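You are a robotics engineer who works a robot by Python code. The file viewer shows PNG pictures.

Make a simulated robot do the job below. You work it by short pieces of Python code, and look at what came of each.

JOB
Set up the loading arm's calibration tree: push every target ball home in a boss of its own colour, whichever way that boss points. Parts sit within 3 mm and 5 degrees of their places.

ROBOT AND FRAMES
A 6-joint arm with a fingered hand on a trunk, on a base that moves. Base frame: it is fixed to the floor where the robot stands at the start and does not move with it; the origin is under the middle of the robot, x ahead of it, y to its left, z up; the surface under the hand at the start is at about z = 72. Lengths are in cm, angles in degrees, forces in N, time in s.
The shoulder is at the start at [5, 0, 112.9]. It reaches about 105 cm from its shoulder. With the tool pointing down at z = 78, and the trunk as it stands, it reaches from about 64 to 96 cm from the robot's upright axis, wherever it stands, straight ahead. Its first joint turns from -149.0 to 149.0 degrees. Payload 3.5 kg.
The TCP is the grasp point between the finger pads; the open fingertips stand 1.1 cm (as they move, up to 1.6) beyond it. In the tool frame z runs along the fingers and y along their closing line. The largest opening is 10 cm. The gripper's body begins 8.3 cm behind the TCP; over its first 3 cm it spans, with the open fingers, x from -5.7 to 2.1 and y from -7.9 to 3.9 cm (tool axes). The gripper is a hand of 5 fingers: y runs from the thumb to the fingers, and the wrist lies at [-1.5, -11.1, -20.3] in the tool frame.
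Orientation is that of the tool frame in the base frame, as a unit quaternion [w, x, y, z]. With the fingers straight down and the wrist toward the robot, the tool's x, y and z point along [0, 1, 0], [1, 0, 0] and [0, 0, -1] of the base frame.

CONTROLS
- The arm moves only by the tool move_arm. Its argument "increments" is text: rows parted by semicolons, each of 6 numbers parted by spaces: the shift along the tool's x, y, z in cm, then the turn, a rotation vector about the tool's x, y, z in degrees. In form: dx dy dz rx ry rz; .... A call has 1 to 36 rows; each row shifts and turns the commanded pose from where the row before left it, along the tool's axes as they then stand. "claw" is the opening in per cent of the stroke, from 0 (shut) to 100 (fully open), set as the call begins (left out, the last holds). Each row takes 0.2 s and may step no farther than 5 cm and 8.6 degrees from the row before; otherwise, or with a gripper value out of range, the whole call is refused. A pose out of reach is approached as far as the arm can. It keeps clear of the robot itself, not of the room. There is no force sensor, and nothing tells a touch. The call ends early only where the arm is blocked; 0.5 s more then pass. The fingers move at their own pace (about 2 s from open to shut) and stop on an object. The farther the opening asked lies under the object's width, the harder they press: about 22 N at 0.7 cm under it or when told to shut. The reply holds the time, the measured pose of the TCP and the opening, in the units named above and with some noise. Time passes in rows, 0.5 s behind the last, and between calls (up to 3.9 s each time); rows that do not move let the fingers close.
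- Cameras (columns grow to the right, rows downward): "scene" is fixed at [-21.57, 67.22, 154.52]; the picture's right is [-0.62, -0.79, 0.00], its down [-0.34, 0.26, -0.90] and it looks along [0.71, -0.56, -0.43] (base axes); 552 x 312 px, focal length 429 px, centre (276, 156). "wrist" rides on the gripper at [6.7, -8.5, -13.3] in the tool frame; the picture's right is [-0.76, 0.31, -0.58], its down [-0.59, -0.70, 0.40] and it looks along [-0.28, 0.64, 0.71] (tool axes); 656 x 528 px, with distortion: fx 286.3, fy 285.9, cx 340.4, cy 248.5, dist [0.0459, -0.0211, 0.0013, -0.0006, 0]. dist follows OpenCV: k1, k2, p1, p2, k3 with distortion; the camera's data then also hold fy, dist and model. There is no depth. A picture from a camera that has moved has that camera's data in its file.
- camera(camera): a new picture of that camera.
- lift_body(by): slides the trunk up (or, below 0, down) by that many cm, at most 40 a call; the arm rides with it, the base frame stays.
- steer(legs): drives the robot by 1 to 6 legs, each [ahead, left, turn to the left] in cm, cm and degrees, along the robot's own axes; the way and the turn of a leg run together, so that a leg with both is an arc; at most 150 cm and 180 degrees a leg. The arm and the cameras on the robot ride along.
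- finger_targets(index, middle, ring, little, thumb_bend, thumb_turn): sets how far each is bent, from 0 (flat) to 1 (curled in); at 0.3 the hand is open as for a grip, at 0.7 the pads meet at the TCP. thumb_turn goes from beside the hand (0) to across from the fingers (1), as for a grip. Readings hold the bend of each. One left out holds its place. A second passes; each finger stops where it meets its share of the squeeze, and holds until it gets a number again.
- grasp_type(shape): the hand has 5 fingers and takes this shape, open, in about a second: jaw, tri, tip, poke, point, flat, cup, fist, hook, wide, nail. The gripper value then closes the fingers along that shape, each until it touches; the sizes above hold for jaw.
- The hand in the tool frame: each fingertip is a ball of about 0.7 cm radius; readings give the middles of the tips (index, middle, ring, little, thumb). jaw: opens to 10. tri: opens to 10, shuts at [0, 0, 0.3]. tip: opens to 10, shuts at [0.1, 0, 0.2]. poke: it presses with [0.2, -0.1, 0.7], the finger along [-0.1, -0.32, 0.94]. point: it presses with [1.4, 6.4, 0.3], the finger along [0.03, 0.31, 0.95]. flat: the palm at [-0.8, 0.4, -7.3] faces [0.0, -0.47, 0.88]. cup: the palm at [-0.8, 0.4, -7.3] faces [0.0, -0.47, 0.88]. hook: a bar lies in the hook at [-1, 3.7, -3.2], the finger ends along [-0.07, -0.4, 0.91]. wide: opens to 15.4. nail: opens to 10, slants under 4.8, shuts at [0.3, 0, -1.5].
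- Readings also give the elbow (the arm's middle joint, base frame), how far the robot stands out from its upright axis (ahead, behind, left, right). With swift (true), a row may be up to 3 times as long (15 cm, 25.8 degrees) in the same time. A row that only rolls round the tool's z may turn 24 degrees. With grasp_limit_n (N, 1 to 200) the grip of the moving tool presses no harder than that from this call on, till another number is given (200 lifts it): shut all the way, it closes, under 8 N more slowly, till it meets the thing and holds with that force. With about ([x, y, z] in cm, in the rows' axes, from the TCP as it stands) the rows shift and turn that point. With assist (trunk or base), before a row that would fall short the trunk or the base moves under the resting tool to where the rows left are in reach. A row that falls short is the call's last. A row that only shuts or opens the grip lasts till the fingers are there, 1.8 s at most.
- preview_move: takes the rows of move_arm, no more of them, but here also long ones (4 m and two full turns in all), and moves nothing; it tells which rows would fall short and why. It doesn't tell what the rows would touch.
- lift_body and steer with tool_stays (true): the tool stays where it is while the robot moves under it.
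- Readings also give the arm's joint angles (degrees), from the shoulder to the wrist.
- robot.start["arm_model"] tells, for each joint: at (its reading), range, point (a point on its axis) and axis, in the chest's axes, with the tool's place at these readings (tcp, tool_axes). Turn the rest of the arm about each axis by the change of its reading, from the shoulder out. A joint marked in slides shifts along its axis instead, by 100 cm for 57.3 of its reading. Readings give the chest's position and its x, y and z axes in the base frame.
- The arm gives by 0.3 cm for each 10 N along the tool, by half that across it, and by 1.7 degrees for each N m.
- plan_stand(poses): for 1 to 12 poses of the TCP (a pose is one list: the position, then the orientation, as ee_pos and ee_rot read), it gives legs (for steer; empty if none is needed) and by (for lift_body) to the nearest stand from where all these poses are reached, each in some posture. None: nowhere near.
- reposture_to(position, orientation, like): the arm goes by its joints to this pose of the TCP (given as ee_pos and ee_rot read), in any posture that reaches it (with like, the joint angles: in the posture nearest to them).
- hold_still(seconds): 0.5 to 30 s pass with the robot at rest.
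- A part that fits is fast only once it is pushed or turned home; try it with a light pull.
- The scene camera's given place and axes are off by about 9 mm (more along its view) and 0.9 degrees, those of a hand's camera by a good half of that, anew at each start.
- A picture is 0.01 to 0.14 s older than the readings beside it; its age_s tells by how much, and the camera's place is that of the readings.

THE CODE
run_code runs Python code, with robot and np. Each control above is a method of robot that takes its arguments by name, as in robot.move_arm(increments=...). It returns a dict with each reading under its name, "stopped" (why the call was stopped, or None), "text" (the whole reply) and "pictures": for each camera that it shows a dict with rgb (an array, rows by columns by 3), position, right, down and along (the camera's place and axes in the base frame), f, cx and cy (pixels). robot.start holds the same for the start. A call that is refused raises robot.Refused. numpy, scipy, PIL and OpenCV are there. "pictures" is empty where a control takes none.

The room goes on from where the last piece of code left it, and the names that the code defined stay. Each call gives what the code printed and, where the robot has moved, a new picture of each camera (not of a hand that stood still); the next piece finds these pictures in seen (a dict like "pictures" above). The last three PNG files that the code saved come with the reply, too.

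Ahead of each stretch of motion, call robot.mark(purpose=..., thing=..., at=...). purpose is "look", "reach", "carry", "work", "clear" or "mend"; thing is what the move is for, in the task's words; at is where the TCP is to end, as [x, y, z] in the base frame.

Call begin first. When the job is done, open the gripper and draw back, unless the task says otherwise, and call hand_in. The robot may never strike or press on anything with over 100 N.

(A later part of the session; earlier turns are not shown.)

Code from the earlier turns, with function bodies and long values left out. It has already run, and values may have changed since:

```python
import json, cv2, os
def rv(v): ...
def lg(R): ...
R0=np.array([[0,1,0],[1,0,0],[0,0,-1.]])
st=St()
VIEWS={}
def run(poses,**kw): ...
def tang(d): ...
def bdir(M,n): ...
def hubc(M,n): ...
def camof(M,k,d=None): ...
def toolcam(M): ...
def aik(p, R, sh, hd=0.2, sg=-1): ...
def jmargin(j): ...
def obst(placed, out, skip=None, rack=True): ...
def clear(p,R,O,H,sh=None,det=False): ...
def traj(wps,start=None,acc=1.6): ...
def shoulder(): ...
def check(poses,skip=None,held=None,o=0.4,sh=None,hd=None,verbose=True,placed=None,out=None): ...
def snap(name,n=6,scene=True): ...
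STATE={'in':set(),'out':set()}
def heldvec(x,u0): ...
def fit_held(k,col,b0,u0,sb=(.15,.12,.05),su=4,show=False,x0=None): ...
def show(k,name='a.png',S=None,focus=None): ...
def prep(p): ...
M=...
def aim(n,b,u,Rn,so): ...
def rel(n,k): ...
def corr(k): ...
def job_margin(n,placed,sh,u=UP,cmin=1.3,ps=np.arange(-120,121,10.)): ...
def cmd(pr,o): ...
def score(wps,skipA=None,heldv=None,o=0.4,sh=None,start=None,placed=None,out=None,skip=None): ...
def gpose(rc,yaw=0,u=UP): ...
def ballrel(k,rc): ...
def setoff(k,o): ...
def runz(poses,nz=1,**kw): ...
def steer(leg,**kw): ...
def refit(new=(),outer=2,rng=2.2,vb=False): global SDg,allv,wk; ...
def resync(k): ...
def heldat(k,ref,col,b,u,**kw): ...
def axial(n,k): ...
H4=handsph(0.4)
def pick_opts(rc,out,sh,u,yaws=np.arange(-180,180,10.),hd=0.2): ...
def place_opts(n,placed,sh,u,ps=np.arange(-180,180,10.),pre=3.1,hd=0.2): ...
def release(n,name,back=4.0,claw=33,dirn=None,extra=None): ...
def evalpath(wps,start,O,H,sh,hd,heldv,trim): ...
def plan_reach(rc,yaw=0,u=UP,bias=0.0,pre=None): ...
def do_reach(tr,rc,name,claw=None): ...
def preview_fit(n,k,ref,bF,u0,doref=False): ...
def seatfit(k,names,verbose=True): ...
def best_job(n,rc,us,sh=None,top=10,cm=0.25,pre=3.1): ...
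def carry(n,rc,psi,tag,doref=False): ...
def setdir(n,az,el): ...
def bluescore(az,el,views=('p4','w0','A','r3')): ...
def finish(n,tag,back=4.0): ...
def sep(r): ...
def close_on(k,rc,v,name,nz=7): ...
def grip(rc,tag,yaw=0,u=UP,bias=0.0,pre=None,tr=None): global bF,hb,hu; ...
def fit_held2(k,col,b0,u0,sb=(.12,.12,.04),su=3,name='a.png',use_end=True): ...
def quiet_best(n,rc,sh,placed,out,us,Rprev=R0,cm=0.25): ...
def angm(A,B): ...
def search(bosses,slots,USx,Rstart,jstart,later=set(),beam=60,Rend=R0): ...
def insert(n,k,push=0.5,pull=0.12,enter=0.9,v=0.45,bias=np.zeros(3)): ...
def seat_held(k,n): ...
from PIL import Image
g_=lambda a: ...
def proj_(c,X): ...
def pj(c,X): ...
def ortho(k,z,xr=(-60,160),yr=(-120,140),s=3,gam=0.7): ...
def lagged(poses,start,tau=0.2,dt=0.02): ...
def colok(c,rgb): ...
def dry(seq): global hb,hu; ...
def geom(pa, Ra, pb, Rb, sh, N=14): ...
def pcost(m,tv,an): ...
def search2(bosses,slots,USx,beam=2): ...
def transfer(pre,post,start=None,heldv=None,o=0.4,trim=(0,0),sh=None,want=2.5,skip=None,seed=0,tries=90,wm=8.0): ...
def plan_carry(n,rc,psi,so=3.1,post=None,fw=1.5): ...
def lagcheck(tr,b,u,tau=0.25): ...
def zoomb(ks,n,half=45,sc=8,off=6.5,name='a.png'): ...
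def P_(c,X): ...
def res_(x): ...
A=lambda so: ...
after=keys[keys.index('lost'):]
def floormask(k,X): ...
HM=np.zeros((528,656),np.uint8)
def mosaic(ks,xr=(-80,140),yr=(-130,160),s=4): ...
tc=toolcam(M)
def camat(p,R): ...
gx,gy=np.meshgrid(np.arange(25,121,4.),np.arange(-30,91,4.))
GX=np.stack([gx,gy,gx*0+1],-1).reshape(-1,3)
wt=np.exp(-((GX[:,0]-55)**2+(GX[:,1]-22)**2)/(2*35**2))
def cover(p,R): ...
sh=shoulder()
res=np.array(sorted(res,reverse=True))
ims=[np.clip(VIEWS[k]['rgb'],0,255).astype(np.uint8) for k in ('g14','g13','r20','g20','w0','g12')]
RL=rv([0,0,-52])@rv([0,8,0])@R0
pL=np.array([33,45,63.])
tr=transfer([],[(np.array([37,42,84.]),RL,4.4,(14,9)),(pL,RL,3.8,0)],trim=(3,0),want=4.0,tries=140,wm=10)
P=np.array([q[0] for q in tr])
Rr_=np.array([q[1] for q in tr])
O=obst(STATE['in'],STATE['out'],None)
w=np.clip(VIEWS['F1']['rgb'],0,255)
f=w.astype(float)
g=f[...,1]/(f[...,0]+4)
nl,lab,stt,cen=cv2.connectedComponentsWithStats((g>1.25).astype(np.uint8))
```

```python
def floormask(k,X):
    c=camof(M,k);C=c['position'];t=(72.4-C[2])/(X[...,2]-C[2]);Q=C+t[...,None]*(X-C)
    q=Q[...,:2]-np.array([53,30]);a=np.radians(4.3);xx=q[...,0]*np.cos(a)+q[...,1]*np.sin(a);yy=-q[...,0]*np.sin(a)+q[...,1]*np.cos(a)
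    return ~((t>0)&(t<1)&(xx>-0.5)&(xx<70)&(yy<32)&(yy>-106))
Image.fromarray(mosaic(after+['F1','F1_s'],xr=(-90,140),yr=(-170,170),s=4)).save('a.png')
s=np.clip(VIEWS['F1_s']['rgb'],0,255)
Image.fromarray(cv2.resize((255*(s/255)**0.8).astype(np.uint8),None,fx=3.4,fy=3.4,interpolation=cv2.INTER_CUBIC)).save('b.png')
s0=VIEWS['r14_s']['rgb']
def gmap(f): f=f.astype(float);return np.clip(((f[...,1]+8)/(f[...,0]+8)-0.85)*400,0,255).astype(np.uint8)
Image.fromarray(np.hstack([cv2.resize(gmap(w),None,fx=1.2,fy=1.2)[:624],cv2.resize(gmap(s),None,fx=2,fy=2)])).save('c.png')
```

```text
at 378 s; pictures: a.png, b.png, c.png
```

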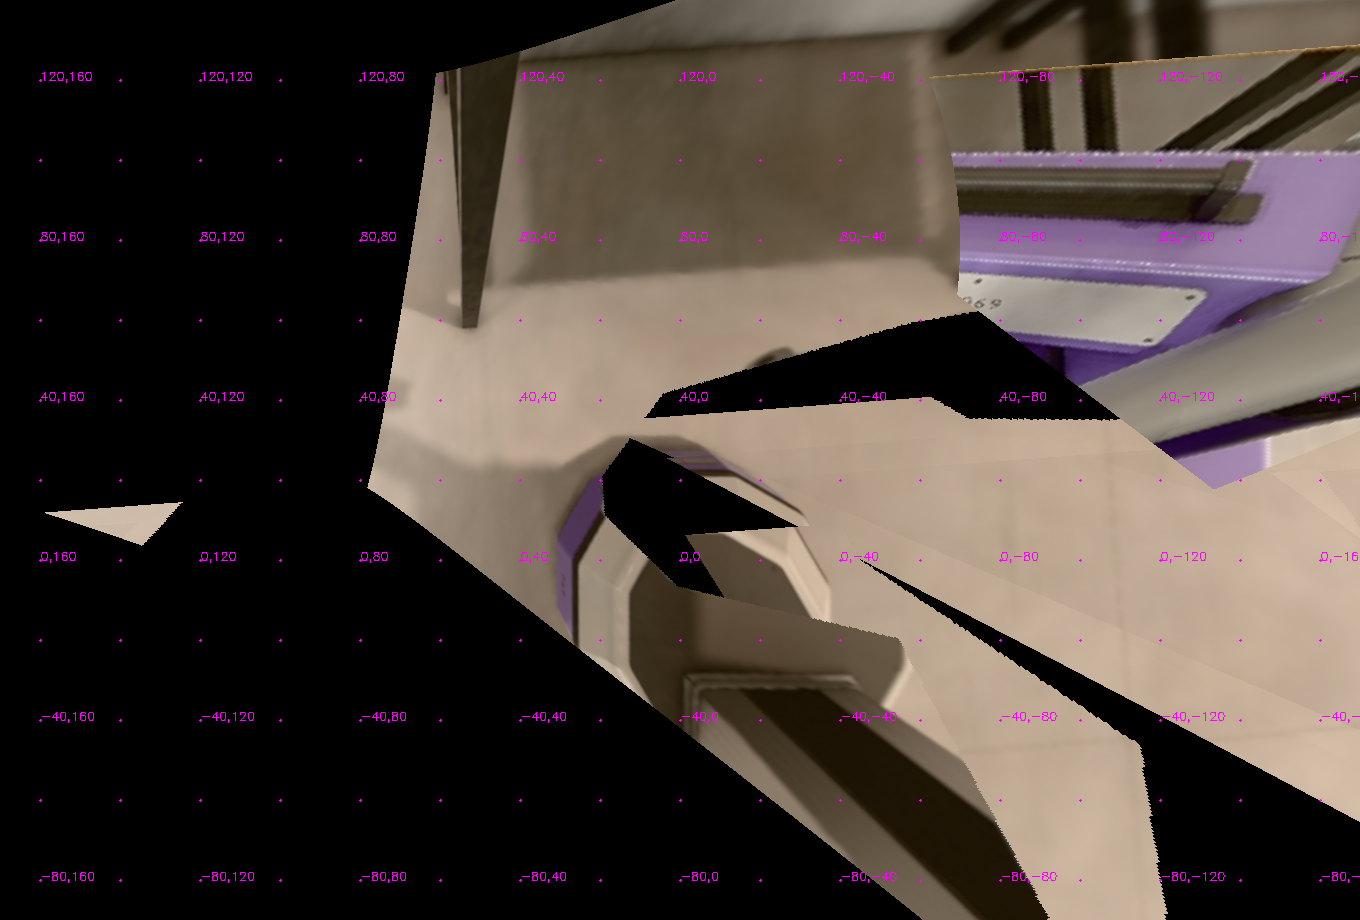

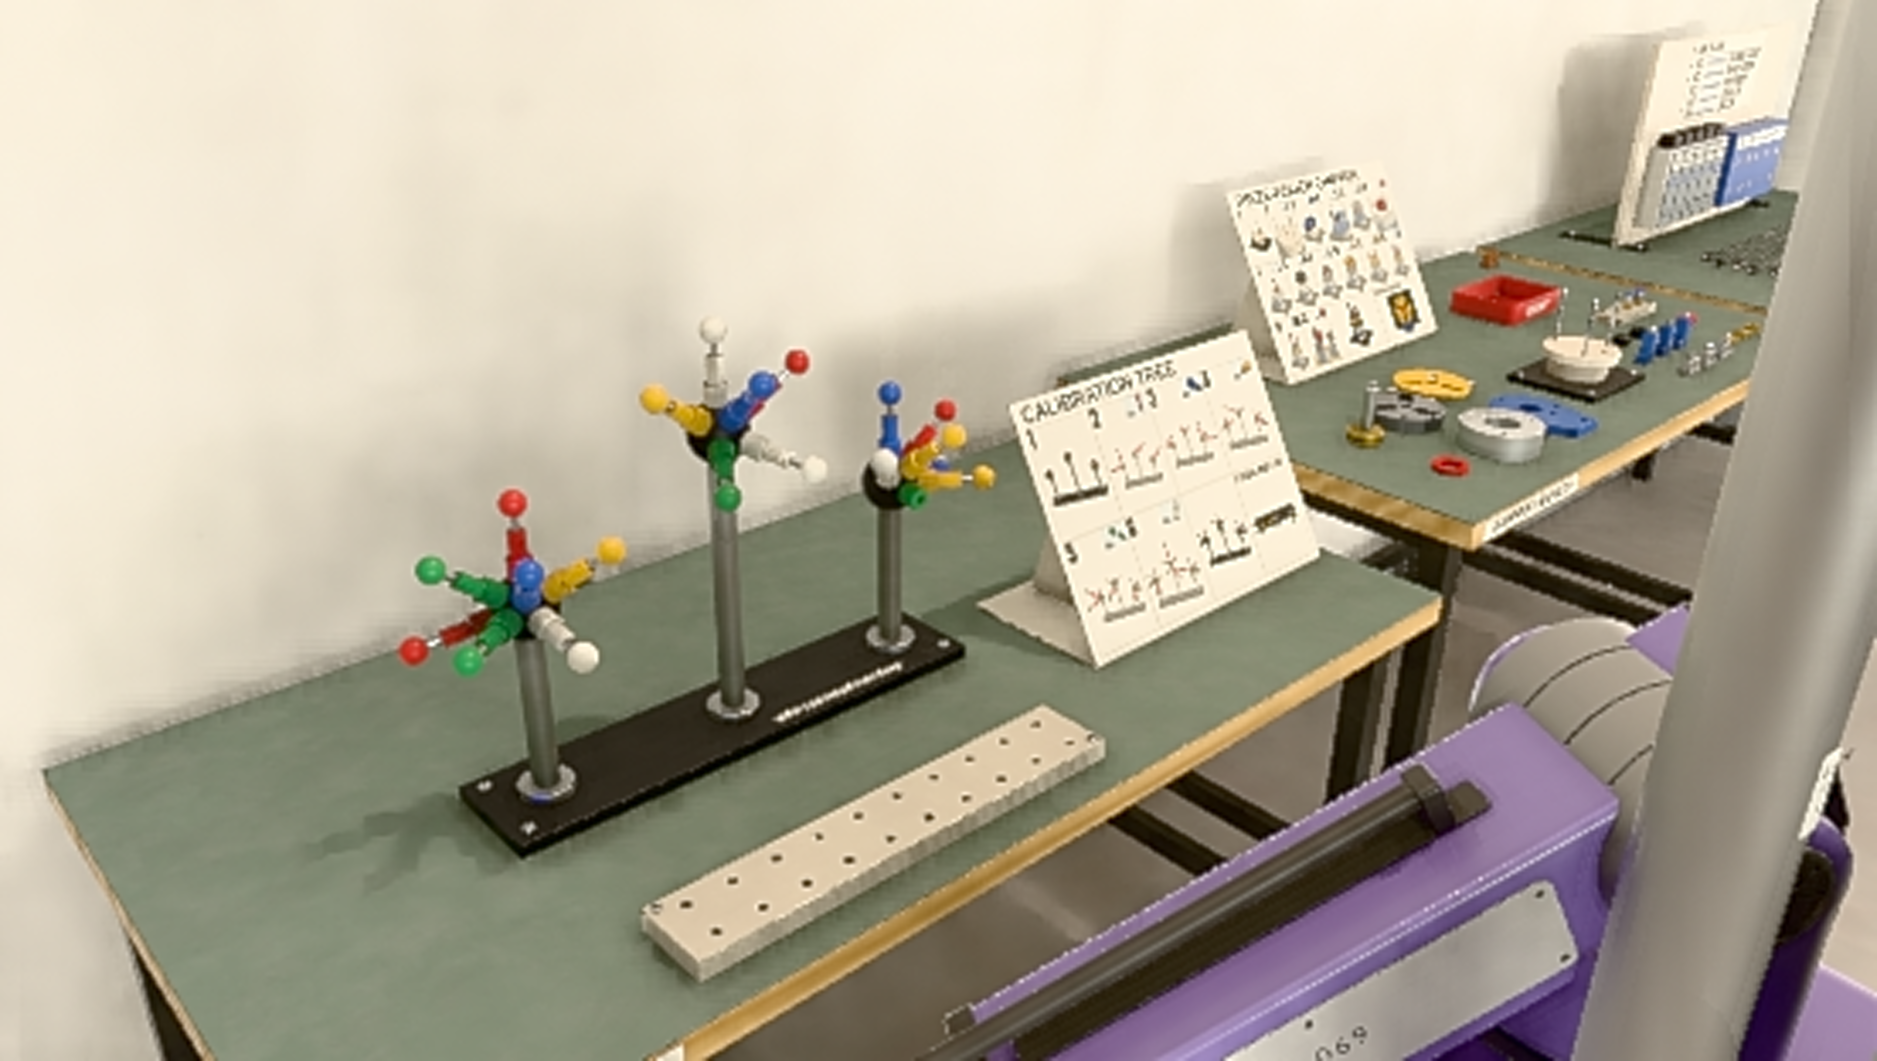

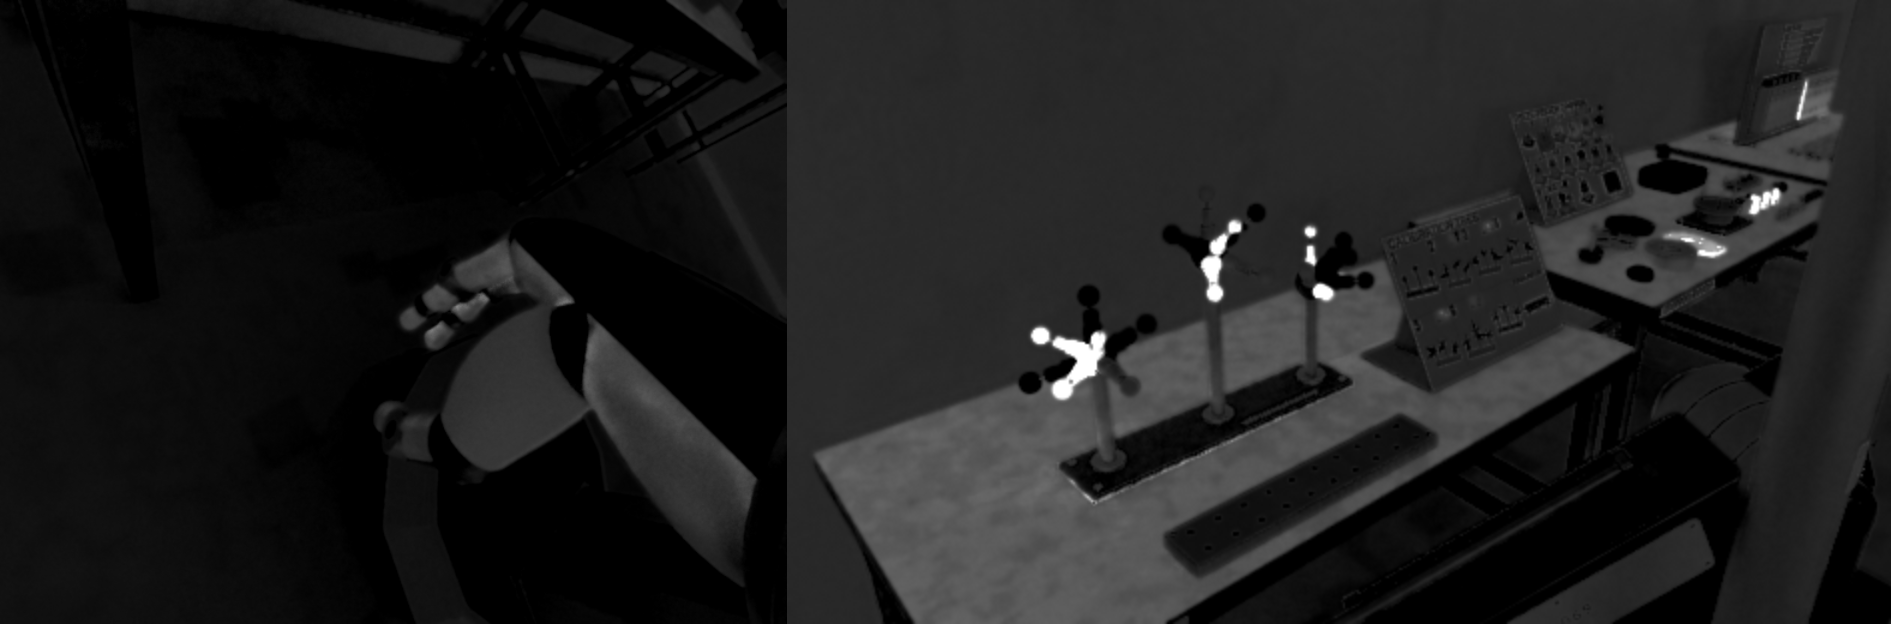

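```python
def seenmask(ks,X):
    S=np.zeros(len(X),bool)
    for k in ks:
        c=camof(M,k);S|=vis(c,X)
    return S
def vis(c,X):
    u,v=pj(c,X);ok=(u>4)&(v>4)&(u<651)&(v<523);ok[ok]&=HM[v[ok].astype(int),u[ok].astype(int)]==0
    C=c['position']
    for zz in (72.4,64):
        t=(zz-C[2])/(X[:,2]-C[2]);Q=C+t[:,None]*(X-C);q=Q[:,:2]-[53,30];a=np.radians(4.3);xx=q[:,0]*np.cos(a)+q[:,1]*np.sin(a);yy=-q[:,0]*np.sin(a)+q[:,1]*np.cos(a)
        ok&=~((t>0)&(t<1)&(xx>(-0.5 if zz>70 else 3))&(xx<70)&(yy<32)&(yy>-106))
    # legs and the robot's base
    D=X-C
    for cx,cy,rr,h in ((60,53,2.8,70),(-0.8,2.4,31,14),(-12,2.4,12,150)):
        t=np.clip(((np.array([cx,cy])-C[:2])*D[:,:2]).sum(1)/(D[:,:2]**2).sum(1),np.clip((h-C[2])/D[:,2],0,1),1);ok&=np.linalg.norm(C[:2]+t[:,None]*D[:,:2]-[cx,cy],axis=1)>rr
    return ok
gx,gy=np.meshgrid(np.arange(-60,125,4.),np.arange(-120,161,4.));GX=np.stack([gx,gy,gx*0+1],-1).reshape(-1,3)
GX=GX[np.hypot(GX[:,0]+.8,GX[:,1]-2.4)>32]
wt=np.exp(-np.hypot(GX[:,0]-48,GX[:,1]-15)/25)
SEEN=seenmask(after+['F1'],GX);print('seen share',(wt*SEEN).sum()/wt.sum())
def bestlook(w,near=1.0,top=8):
    sh=shoulder();res=[]
    for dx in (-8,0,6):
      for dy in (-20,-10,0,10,20):
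        for dz in (-8,0,8):
          for yaw in range(-100,101,20):
            for pitch in (-20,0,20):
                R=rv([0,0,yaw])@rv([0,-pitch,0])@R0;p=st.p+[dx,dy,dz]
                if p[0]>41: continue
                m=jmargin(aik(p[None],R[None],sh))[0]
                if m>8:
                    g=(w*vis(camat(p,R),GX)).sum()/w.sum();L=np.linalg.norm([dx,dy,dz])+0.5*np.linalg.norm(lg(st.R.T@R));res.append((g-near*L/400,g,L,*p,yaw,pitch,m))
    res=np.array(sorted(res,reverse=True));print(res[:top].round(2));return res
res=bestlook(wt*~SEEN*(GX[:,1]<30))
res2=bestlook(wt*~SEEN*(GX[:,1]>=30))
print((wt*~SEEN*(GX[:,1]<30)).sum(),(wt*~SEEN*(GX[:,1]>=30)).sum())
```

```text
seen share 0.7813602069732053
[[  0.79   0.81   7.21  33.    45.    63.   -60.   -20.    24.44]
 [  0.79   0.83  15.21  25.    45.    63.   -60.   -20.    21.35]
 [  0.79   0.84  18.52  25.    45.    71.   -60.   -20.    11.05]
 [  0.79   0.83  17.21  33.    55.    63.   -60.   -20.    27.99]
 [  0.79   0.84  20.01  33.    55.    71.   -60.   -20.    32.31]
 [  0.78   0.82  15.21  33.    45.    71.   -60.   -20.    20.87]
 [  0.78   0.82  14.55  33.    45.    63.   -80.     0.    20.48]
 [  0.78   0.83  20.01  25.    55.    63.   -60.   -20.    26.91]]
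[[  0.65   0.77  49.61  25.    65.    71.     0.   -20.    35.35]
 [  0.65   0.75  40.04  25.    65.    71.   -20.   -20.    35.64]
 [  0.64   0.72  30.02  33.    65.    71.   -40.   -20.    30.81]
 [  0.64   0.72  29.57  39.    65.    71.   -60.   -20.    19.91]
 [  0.63   0.73  38.6   33.    65.    71.   -20.   -20.    34.52]
 [  0.63   0.71  30.84  39.    65.    71.   -40.   -20.    23.76]
 [  0.62   0.7   31.46  25.    65.    71.   -40.   -20.    33.44]
 [  0.62   0.74  48.18  33.    65.    71.     0.   -20.    35.99]]
15.277393835252795 28.95801871050236
at 378 s; pictures: none, as the robot has not moved
```

```python
R2=rv([0,0,-66])@rv([0,21,0])@R0;p2=st.p+[-1,0,0]
tr=traj([(p2,R2,4.0,0)]);cc=check(tr);assert cc[0]>5 and cc[2]>6
robot.mark(purpose='look',thing='dropped green target ball',at=p2.tolist())
r=run(tr)
def looksnap(k):
    snap(k,8);w=np.clip(VIEWS[k]['rgb'],0,255)
    Image.fromarray(cv2.resize((255*(w/255)**0.8).astype(np.uint8),None,fx=2,fy=2,interpolation=cv2.INTER_CUBIC)).save('a.png')
    f=w.astype(float);g=f[...,1]/(f[...,0]+4)
    nl,lab,stt,cen=cv2.connectedComponentsWithStats((g>1.2).astype(np.uint8));print([(c.round(1).tolist(),int(a[4])) for c,a in zip(cen[1:],stt[1:])])
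looksnap('F2')
```

```text
rows 5 clear [47.31 75.79 13.5 ] @ [4 4 4] held 9.0 @ 0 jm 24.1 @ 0 dj [1. 0. 0. 0. 4. 2. 2.] end [-60.  62.   0.   6. -13. -72. 132.]
t 379.1 pos [32.14, 44.96, 62.96] err [ 0.14 -0.04 -0.04] rot err [-0.07  0.21  0.02] gap 3.86 j [-60.3, 62.3, 0.0, 5.7, -13.5, -72.3, 132.0] chest [-0.81, 2.56, 112.8] STOP: None
[]
at 379 s; pictures: scene, wrist, a.png
```

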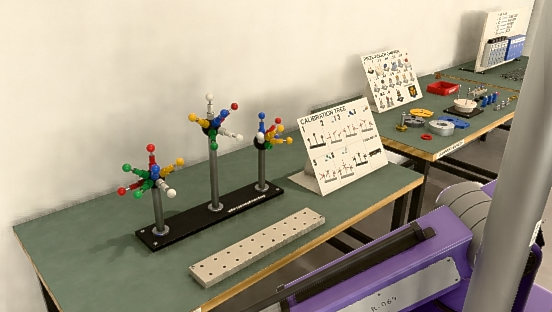

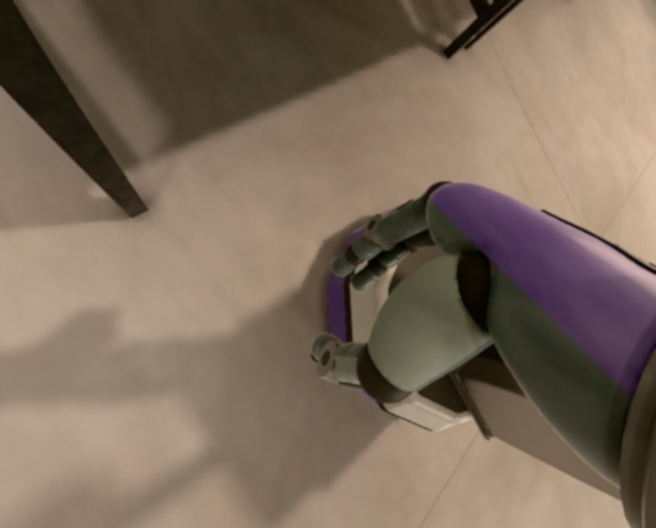

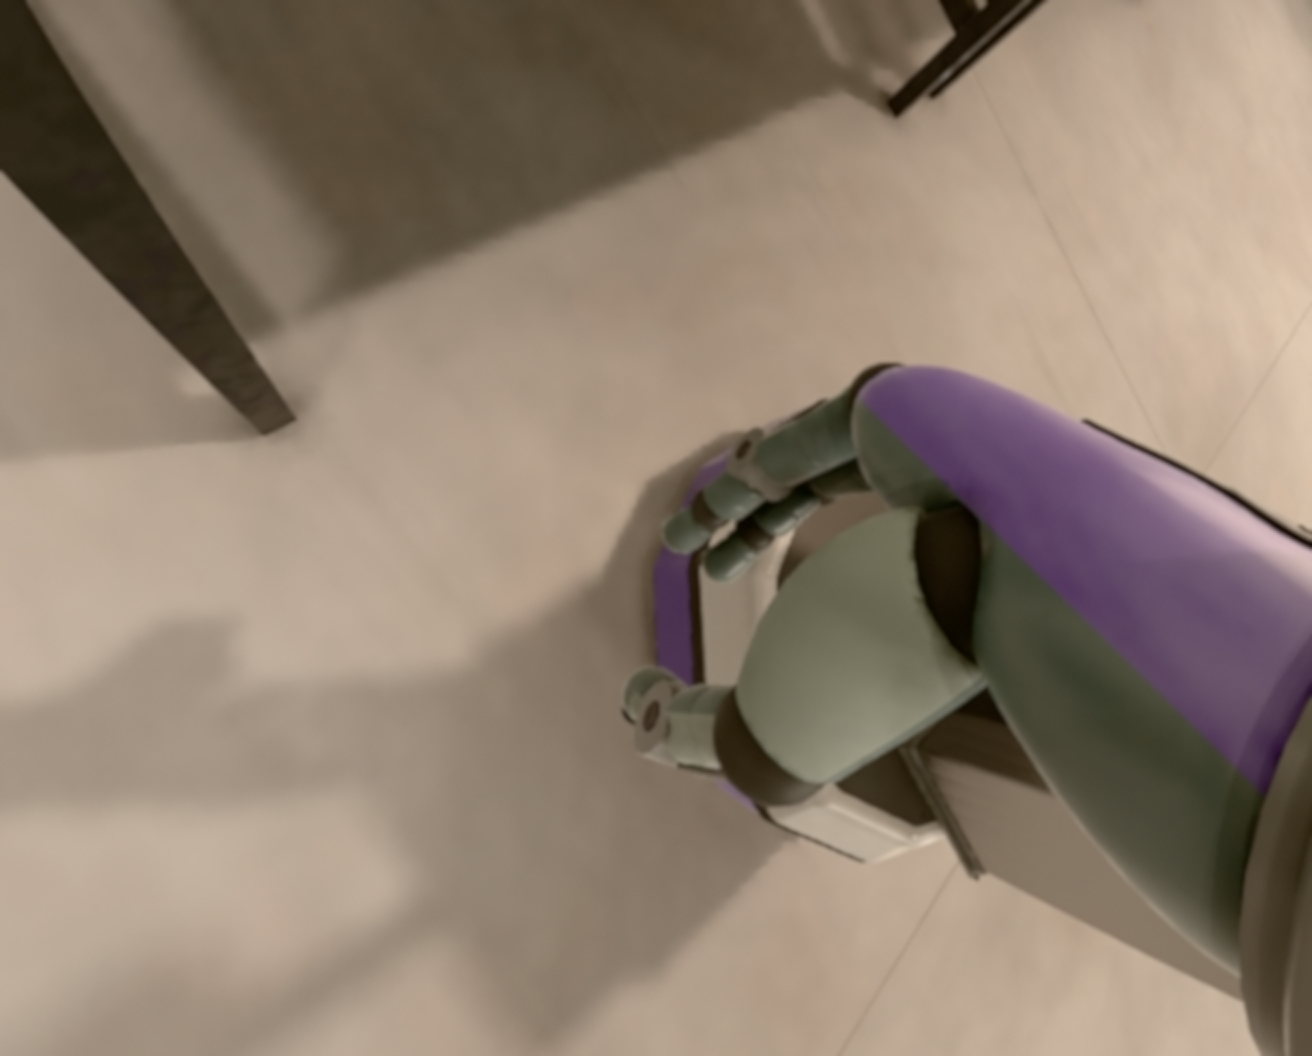

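```python
def cr(k,x0,y0,w,h,sc):
    a=np.clip(VIEWS[k]['rgb'][y0:y0+h,x0:x0+w],0,255);a=(255*(a/255)**0.8).astype(np.uint8);return cv2.resize(a,None,fx=sc,fy=sc,interpolation=cv2.INTER_CUBIC)
ims=[cr('c16',440,0,216,216,3),cr('c17',400,10,216,216,3),cr('r17',170,312,216,216,3),cr('p18',290,312,216,216,3),cr('r19',350,312,216,216,3),cr('c19',380,0,216,216,3)]
Image.fromarray(np.vstack([np.hstack(ims[:3]),np.hstack(ims[3:])])).save('a.png')
for k in after+['F1','F2']:
    f=VIEWS[k]['rgb'].astype(float);g=(f[...,1]>1.45*f[...,0]+3)&(f[...,1]>1.25*f[...,2])&(f[...,1]>30)
    c=camof(M,k);m=np.zeros(g.shape,np.uint8)
    for nn in ('Lg0','Lg1','Mg','Rg'):
        for t in np.arange(2.5,10.5,.5):
            X=hubc(M,nn)+bdir(M,nn)*t;u,v=pj(c,X[None]);z=(X-c['position'])@c['along']
            if u[0]>-90: cv2.circle(m,(int(u[0]),int(v[0])),int(1.9*290/max(z,3))+2,1,-1)
    nl,lab,stt,cen=cv2.connectedComponentsWithStats((g&(m==0)).astype(np.uint8));L=[(c_.round(0).tolist(),int(a[4])) for c_,a in zip(cen[1:],stt[1:]) if a[4]>1]
    if L: print(k,L)
```

```text
L1 [([244.0, 372.0], 623)]
g16 [([329.0, 311.0], 1924)]
c16 [([330.0, 309.0], 1825)]
p16 [([348.0, 297.0], 485)]
at 379 s; pictures: a.png
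```

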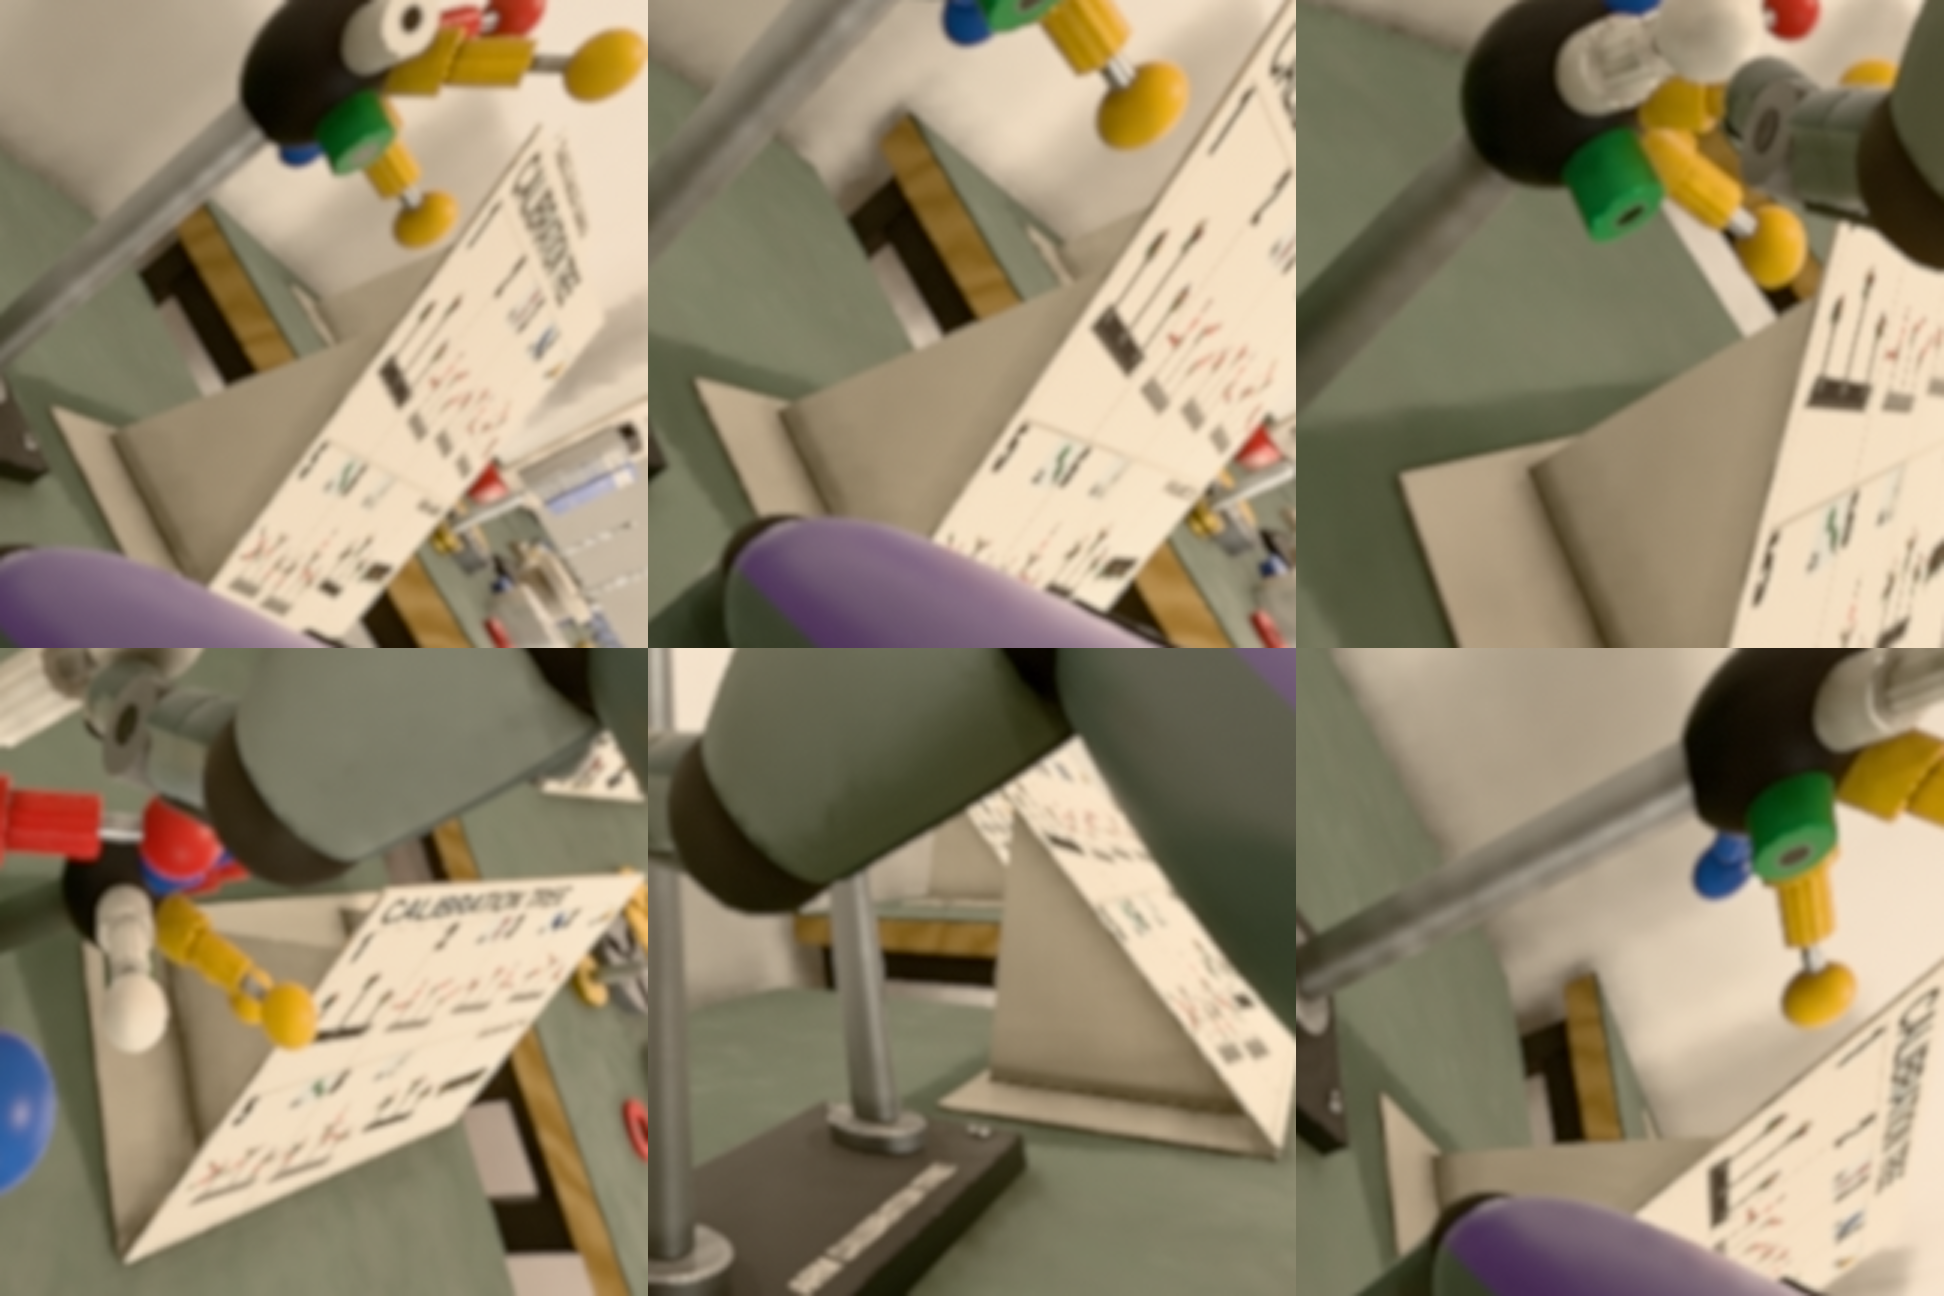

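```python
gx,gy=np.meshgrid(np.arange(-120,125,5.),np.arange(-200,221,5.));GX=np.stack([gx,gy,gx*0+1],-1).reshape(-1,3)
GX=GX[np.hypot(GX[:,0]+.8,GX[:,1]-2.4)>32]
dd=np.hypot(GX[:,0]-55,GX[:,1]-20);wt=np.exp(-dd/50)/np.maximum(dd,30)
SEEN=seenmask(after+['F1','F2'],GX);print('seen share',(wt*SEEN).sum()/wt.sum())
img=np.zeros((500,850,3),np.uint8)
for X,s_ in zip(GX,SEEN): cv2.circle(img,(int((220-X[1])*2),int((125-X[0])*2)),4,(90,200,90) if s_ else (220,60,60),-1)
Image.fromarray(img).save('a.png')
def bestlook(w,near=1.0,top=8):
    sh=shoulder();res=[]
    for dx in (-8,0,6):
      for dy in (-10,0,10,20,28):
        for dz in (-8,0,8):
          for yaw in range(-100,101,20):
            for pitch in (-20,0,20):
                R=rv([0,0,yaw])@rv([0,-pitch,0])@R0;p=st.p+[dx,dy,dz]
                if p[0]>41: continue
                m=jmargin(aik(p[None],R[None],sh))[0]
                if m>8:
                    g=(w*vis(camat(p,R),GX)).sum()/w.sum();L=np.linalg.norm([dx,dy,dz])+0.5*np.linalg.norm(lg(st.R.T@R));res.append((g-near*L/400,g,L,*p,yaw,pitch,m))
    res=np.array(sorted(res,reverse=True));print(res[:top].round(2));return res
res=bestlook(wt*~SEEN,near=0.5)
```

```text
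seen share 0.8242453116820075
[[  0.5    0.58  63.2   24.    73.    71.     0.   -20.    23.61]
 [  0.5    0.58  62.12  32.    73.    71.     0.   -20.    17.05]
 [  0.5    0.56  53.2   24.    73.    71.   -20.   -20.    20.16]
 [  0.49   0.55  42.13  32.    73.    71.   -40.   -20.    10.01]
 [  0.49   0.56  52.13  32.    73.    71.   -20.   -20.    13.78]
 [  0.49   0.54  43.21  24.    73.    71.   -40.   -20.    16.32]
 [  0.48   0.55  55.98  24.    65.    71.     0.   -20.    35.29]
 [  0.47   0.55  62.74  38.    73.    71.     0.   -20.    10.62]]
at 379 s; pictures: a.png
```

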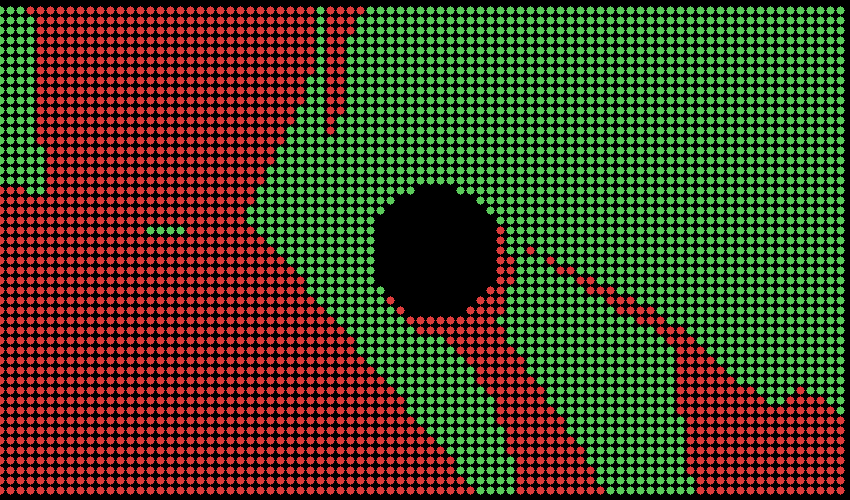

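```python
import inspect
print(st.p, st.R)
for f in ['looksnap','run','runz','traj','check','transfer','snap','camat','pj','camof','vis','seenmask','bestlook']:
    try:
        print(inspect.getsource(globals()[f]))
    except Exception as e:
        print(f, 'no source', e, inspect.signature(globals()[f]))
r=robot.camera(camera='scene')
from PIL import Image
im=Image.fromarray(r['pictures']['scene']['rgb']).resize((552*3,312*3),Image.LANCZOS); im.save('a.png')
print(r['text'])
```

```text
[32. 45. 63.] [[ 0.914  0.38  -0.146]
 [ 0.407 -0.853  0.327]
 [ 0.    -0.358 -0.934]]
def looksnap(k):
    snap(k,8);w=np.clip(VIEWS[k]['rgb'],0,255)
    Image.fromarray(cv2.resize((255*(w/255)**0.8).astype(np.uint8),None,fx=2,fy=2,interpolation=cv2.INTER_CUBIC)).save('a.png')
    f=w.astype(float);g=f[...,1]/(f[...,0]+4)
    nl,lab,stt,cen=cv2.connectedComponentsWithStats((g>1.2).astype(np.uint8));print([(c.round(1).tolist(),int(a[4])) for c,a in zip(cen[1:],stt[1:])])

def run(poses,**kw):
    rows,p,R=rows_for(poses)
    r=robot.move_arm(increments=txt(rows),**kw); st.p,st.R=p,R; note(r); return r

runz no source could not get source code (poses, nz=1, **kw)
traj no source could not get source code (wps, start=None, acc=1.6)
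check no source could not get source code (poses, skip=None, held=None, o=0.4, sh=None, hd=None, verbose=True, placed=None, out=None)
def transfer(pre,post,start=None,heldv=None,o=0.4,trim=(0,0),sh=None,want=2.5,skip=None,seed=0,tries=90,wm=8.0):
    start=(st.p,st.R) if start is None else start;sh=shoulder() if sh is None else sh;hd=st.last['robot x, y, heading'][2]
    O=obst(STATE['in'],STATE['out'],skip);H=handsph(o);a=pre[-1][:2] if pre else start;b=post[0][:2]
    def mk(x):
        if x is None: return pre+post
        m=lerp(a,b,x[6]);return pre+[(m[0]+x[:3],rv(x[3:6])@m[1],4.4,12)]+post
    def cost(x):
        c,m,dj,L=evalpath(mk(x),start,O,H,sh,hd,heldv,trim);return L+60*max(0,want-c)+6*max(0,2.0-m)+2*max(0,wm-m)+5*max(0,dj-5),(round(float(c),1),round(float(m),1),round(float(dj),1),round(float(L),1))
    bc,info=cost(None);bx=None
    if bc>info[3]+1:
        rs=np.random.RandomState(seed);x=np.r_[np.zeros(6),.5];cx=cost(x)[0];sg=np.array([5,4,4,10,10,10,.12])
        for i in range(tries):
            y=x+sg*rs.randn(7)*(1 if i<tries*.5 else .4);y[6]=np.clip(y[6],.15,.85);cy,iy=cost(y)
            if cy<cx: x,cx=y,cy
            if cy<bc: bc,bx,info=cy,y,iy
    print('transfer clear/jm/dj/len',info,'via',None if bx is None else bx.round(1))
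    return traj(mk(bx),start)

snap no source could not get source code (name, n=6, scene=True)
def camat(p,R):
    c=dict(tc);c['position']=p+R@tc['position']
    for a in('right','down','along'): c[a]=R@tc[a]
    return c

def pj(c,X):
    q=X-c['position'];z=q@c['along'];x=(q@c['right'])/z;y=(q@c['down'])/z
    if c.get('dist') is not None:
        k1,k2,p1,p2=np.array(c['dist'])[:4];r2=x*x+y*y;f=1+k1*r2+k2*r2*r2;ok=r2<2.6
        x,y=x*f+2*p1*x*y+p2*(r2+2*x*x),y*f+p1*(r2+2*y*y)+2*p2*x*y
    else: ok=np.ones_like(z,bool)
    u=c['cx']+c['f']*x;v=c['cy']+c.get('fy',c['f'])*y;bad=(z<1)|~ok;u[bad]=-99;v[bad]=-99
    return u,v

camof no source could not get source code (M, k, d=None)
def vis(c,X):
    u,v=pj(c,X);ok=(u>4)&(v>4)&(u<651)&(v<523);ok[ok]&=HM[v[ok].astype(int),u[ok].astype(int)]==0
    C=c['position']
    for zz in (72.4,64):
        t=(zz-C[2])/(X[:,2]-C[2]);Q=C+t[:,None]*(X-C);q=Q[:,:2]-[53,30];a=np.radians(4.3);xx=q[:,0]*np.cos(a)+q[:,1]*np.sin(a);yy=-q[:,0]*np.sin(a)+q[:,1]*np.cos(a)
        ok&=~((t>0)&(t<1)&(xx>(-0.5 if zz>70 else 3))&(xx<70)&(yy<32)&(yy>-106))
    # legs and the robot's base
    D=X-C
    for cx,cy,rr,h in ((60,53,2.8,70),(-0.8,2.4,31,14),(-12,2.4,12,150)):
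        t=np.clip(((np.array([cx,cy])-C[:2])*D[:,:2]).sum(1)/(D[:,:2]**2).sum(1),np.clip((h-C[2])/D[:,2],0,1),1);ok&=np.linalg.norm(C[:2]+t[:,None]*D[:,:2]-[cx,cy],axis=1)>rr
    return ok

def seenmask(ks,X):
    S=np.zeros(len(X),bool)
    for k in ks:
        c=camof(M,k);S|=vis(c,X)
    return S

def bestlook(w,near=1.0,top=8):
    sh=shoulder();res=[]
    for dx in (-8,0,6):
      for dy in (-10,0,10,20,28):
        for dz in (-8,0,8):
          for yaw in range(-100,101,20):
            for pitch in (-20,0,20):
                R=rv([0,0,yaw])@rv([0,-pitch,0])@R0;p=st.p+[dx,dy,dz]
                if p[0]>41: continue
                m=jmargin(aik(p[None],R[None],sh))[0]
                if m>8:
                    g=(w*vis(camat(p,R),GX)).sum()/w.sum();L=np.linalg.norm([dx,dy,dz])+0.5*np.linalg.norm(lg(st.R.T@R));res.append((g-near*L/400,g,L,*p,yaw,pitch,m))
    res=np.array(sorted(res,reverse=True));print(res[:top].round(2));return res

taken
at 379 s; pictures: a.png
```

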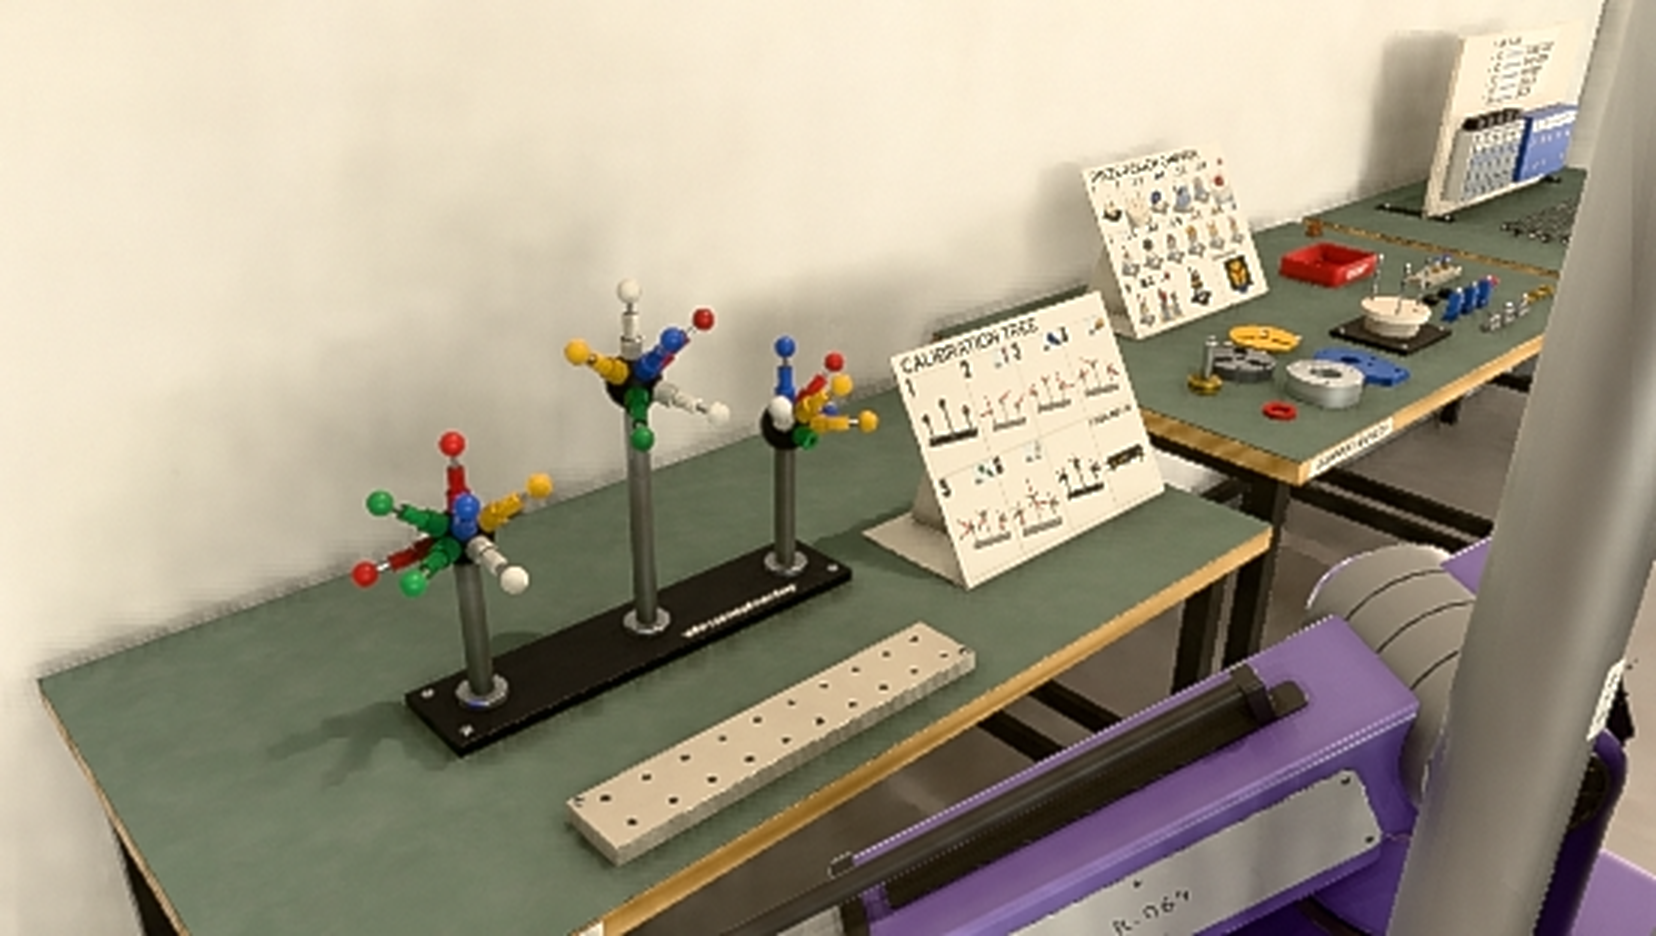

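```python
def showv(k,name,g=0.8,s=2):
    w=np.clip(VIEWS[k]['rgb'],0,255)
    Image.fromarray(cv2.resize((255*(w/255)**g).astype(np.uint8),None,fx=s,fy=s,interpolation=cv2.INTER_CUBIC)).save(name)
showv('F1','a.png');showv('F2','b.png')
print(list(VIEWS.keys()))
print(st.last['text'] if 'text' in st.last else st.last)
```

```text
['w0', 's0', 'A', 'A_s', 'B', 'B_s', 'C', 'C_s', 'D', 'D_s', 'E', 'E_s', 'F', 'F_s', 'G', 'G_s', 'H', 'H_s', 'I', 'I_s', 'J', 'J_s', 'K', 'K_s', 'g2', 'g2_s', 'c2', 'c2_s', 'm2', 'm2_s', 'g2b', 'g2b_s', 'c2b', 'c2b_s', 'p2', 'ip2', 'hp2', 'hp2_s', 'r2', 'r2_s', 'g3', 'g3_s', 'c3', 'c3_s', 'm3', 'm3_s', 'p3', 'p3_s', 'ip3', 'hp3', 'hp3_s', 'r3', 'r3_s', 'g4', 'g4_s', 'c4', 'c4_s', 'p4', 'p4_s', 'ip4', 'hp4', 'hp4_s', 'r4', 'r4_s', 'g5', 'g5_s', 'c5', 'c5_s', 'p5', 'p5_s', 'ip5', 'hp5', 'hp5_s', 'r5', 'r5_s', 'g6', 'g6_s', 'c6', 'c6_s', 'p6', 'p6_s', 'ip6', 'hp6', 'hp6_s', 'r6', 'r6_s', 'g7', 'g7_s', 'c7', 'c7_s', 'p7', 'p7_s', 'ip7', 'hp7', 'hp7_s', 'r7', 'r7_s', 'g8', 'g8_s', 'c8', 'c8_s', 'm8', 'm8_s', 'p8', 'p8_s', 'ip8', 'hp8', 'hp8_s', 'r8', 'r8_s', 'm9', 'm9_s', 'g9', 'g9_s', 'c9', 'c9_s', 'm9b', 'm9b_s', 'p9', 'p9_s', 'ip9', 'hp9', 'hp9_s', 'r9', 'r9_s', 'g10', 'g10_s', 'c10', 'c10_s', 'p10', 'p10_s', 'ip10', 'hp10', 'hp10_s', 'r10', 'r10_s', 'g11', 'g11_s', 'c11', 'c11_s', 'p11', 'p11_s', 'ip11', 'hp11', 'hp11_s', 'r11', 'r11_s', 'g12', 'g12_s', 'c12', 'c12_s', 'p12', 'p12_s', 'ip12', 'hp12', 'hp12_s', 'r12', 'r12_s', 'g13', 'g13_s', 'c13', 'c13_s', 'p13', 'p13_s', 'ip13', 'hp13', 'hp13_s', 'r13', 'r13_s', 'g14', 'g14_s', 'c14', 'c14_s', 'p14', 'p14_s', 'ip14', 'q14', 'q14_s', 's14', 's14_s', 'is14', 'hs14', 'hs14_s', 'r14', 'r14_s', 'g15', 'g15_s', 'c15', 'c15_s', 'lost', 'lost_s', 'L1', 'L1_s', 'g16', 'g16_s', 'c16', 'c16_s', 'p16',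 'p16_s', 'ip16', 'hp16', 'hp16_s', 'r16', 'r16_s', 'g17', 'g17_s', 'c17', 'c17_s', 'p17', 'p17_s', 'ip17', 'hp17', 'hp17_s', 'r17', 'r17_s', 'g18', 'g18_s', 'c18', 'c18_s', 'p18', 'p18_s', 'ip18', 'hp18', 'hp18_s', 'r18', 'r18_s', 'g19', 'g19_s', 'c19', 'c19_s', 'p19', 'p19_s', 'ip19', 'hp19', 'hp19_s', 'r19', 'r19_s', 'g20', 'g20_s', 'c20', 'c20_s', 'g20b', 'g20b_s', 'c20b', 'c20b_s', 'p20', 'p20_s', 'q20', 'q20_s', 'i20', 'i20_s', 'h20', 'h20_s', 'r20', 'r20_s', 'F1', 'F1_s', 'F2', 'F2_s']
clock: 379.1
ee_pos: [32.14, 44.96, 62.96]
ee_rot: [-0.178, 0.962, 0.204, -0.036]
finger_gap: 3.86
shape: tri
bend: [0.55, 0.55, 0.94, 0.96, 0.55, 1.0]
fingertips: [[0.89, 2.61, 0.39], [-0.94, 2.57, 0.41], [-2.41, -1.71, -4.09], [-3.31, -1.59, -4.89], [-0.05, -2.73, 0.26]]
joint angles: [-60.3, 62.3, 0.0, 5.7, -13.5, -72.3, 132.0]
elbow: [24.81, 39.28, 90.7]
joints allow a turn about the tool's z of: [60.0, -90.0]
trunk travel left (down, up): [-62.4, 8.6]
robot x, y, heading: [-0.75, 2.36, 0.3]
stands out: [39.5, 32.3, 50.4, 31.0]
chest position: [-0.81, 2.56, 112.8]
chest axes: [[1.0, 0.0029, 0.0], [-0.0029, 1.0, -0.0017], [0.0, 0.0017, 1.0]]
at 379 s; pictures: a.png, b.png
```

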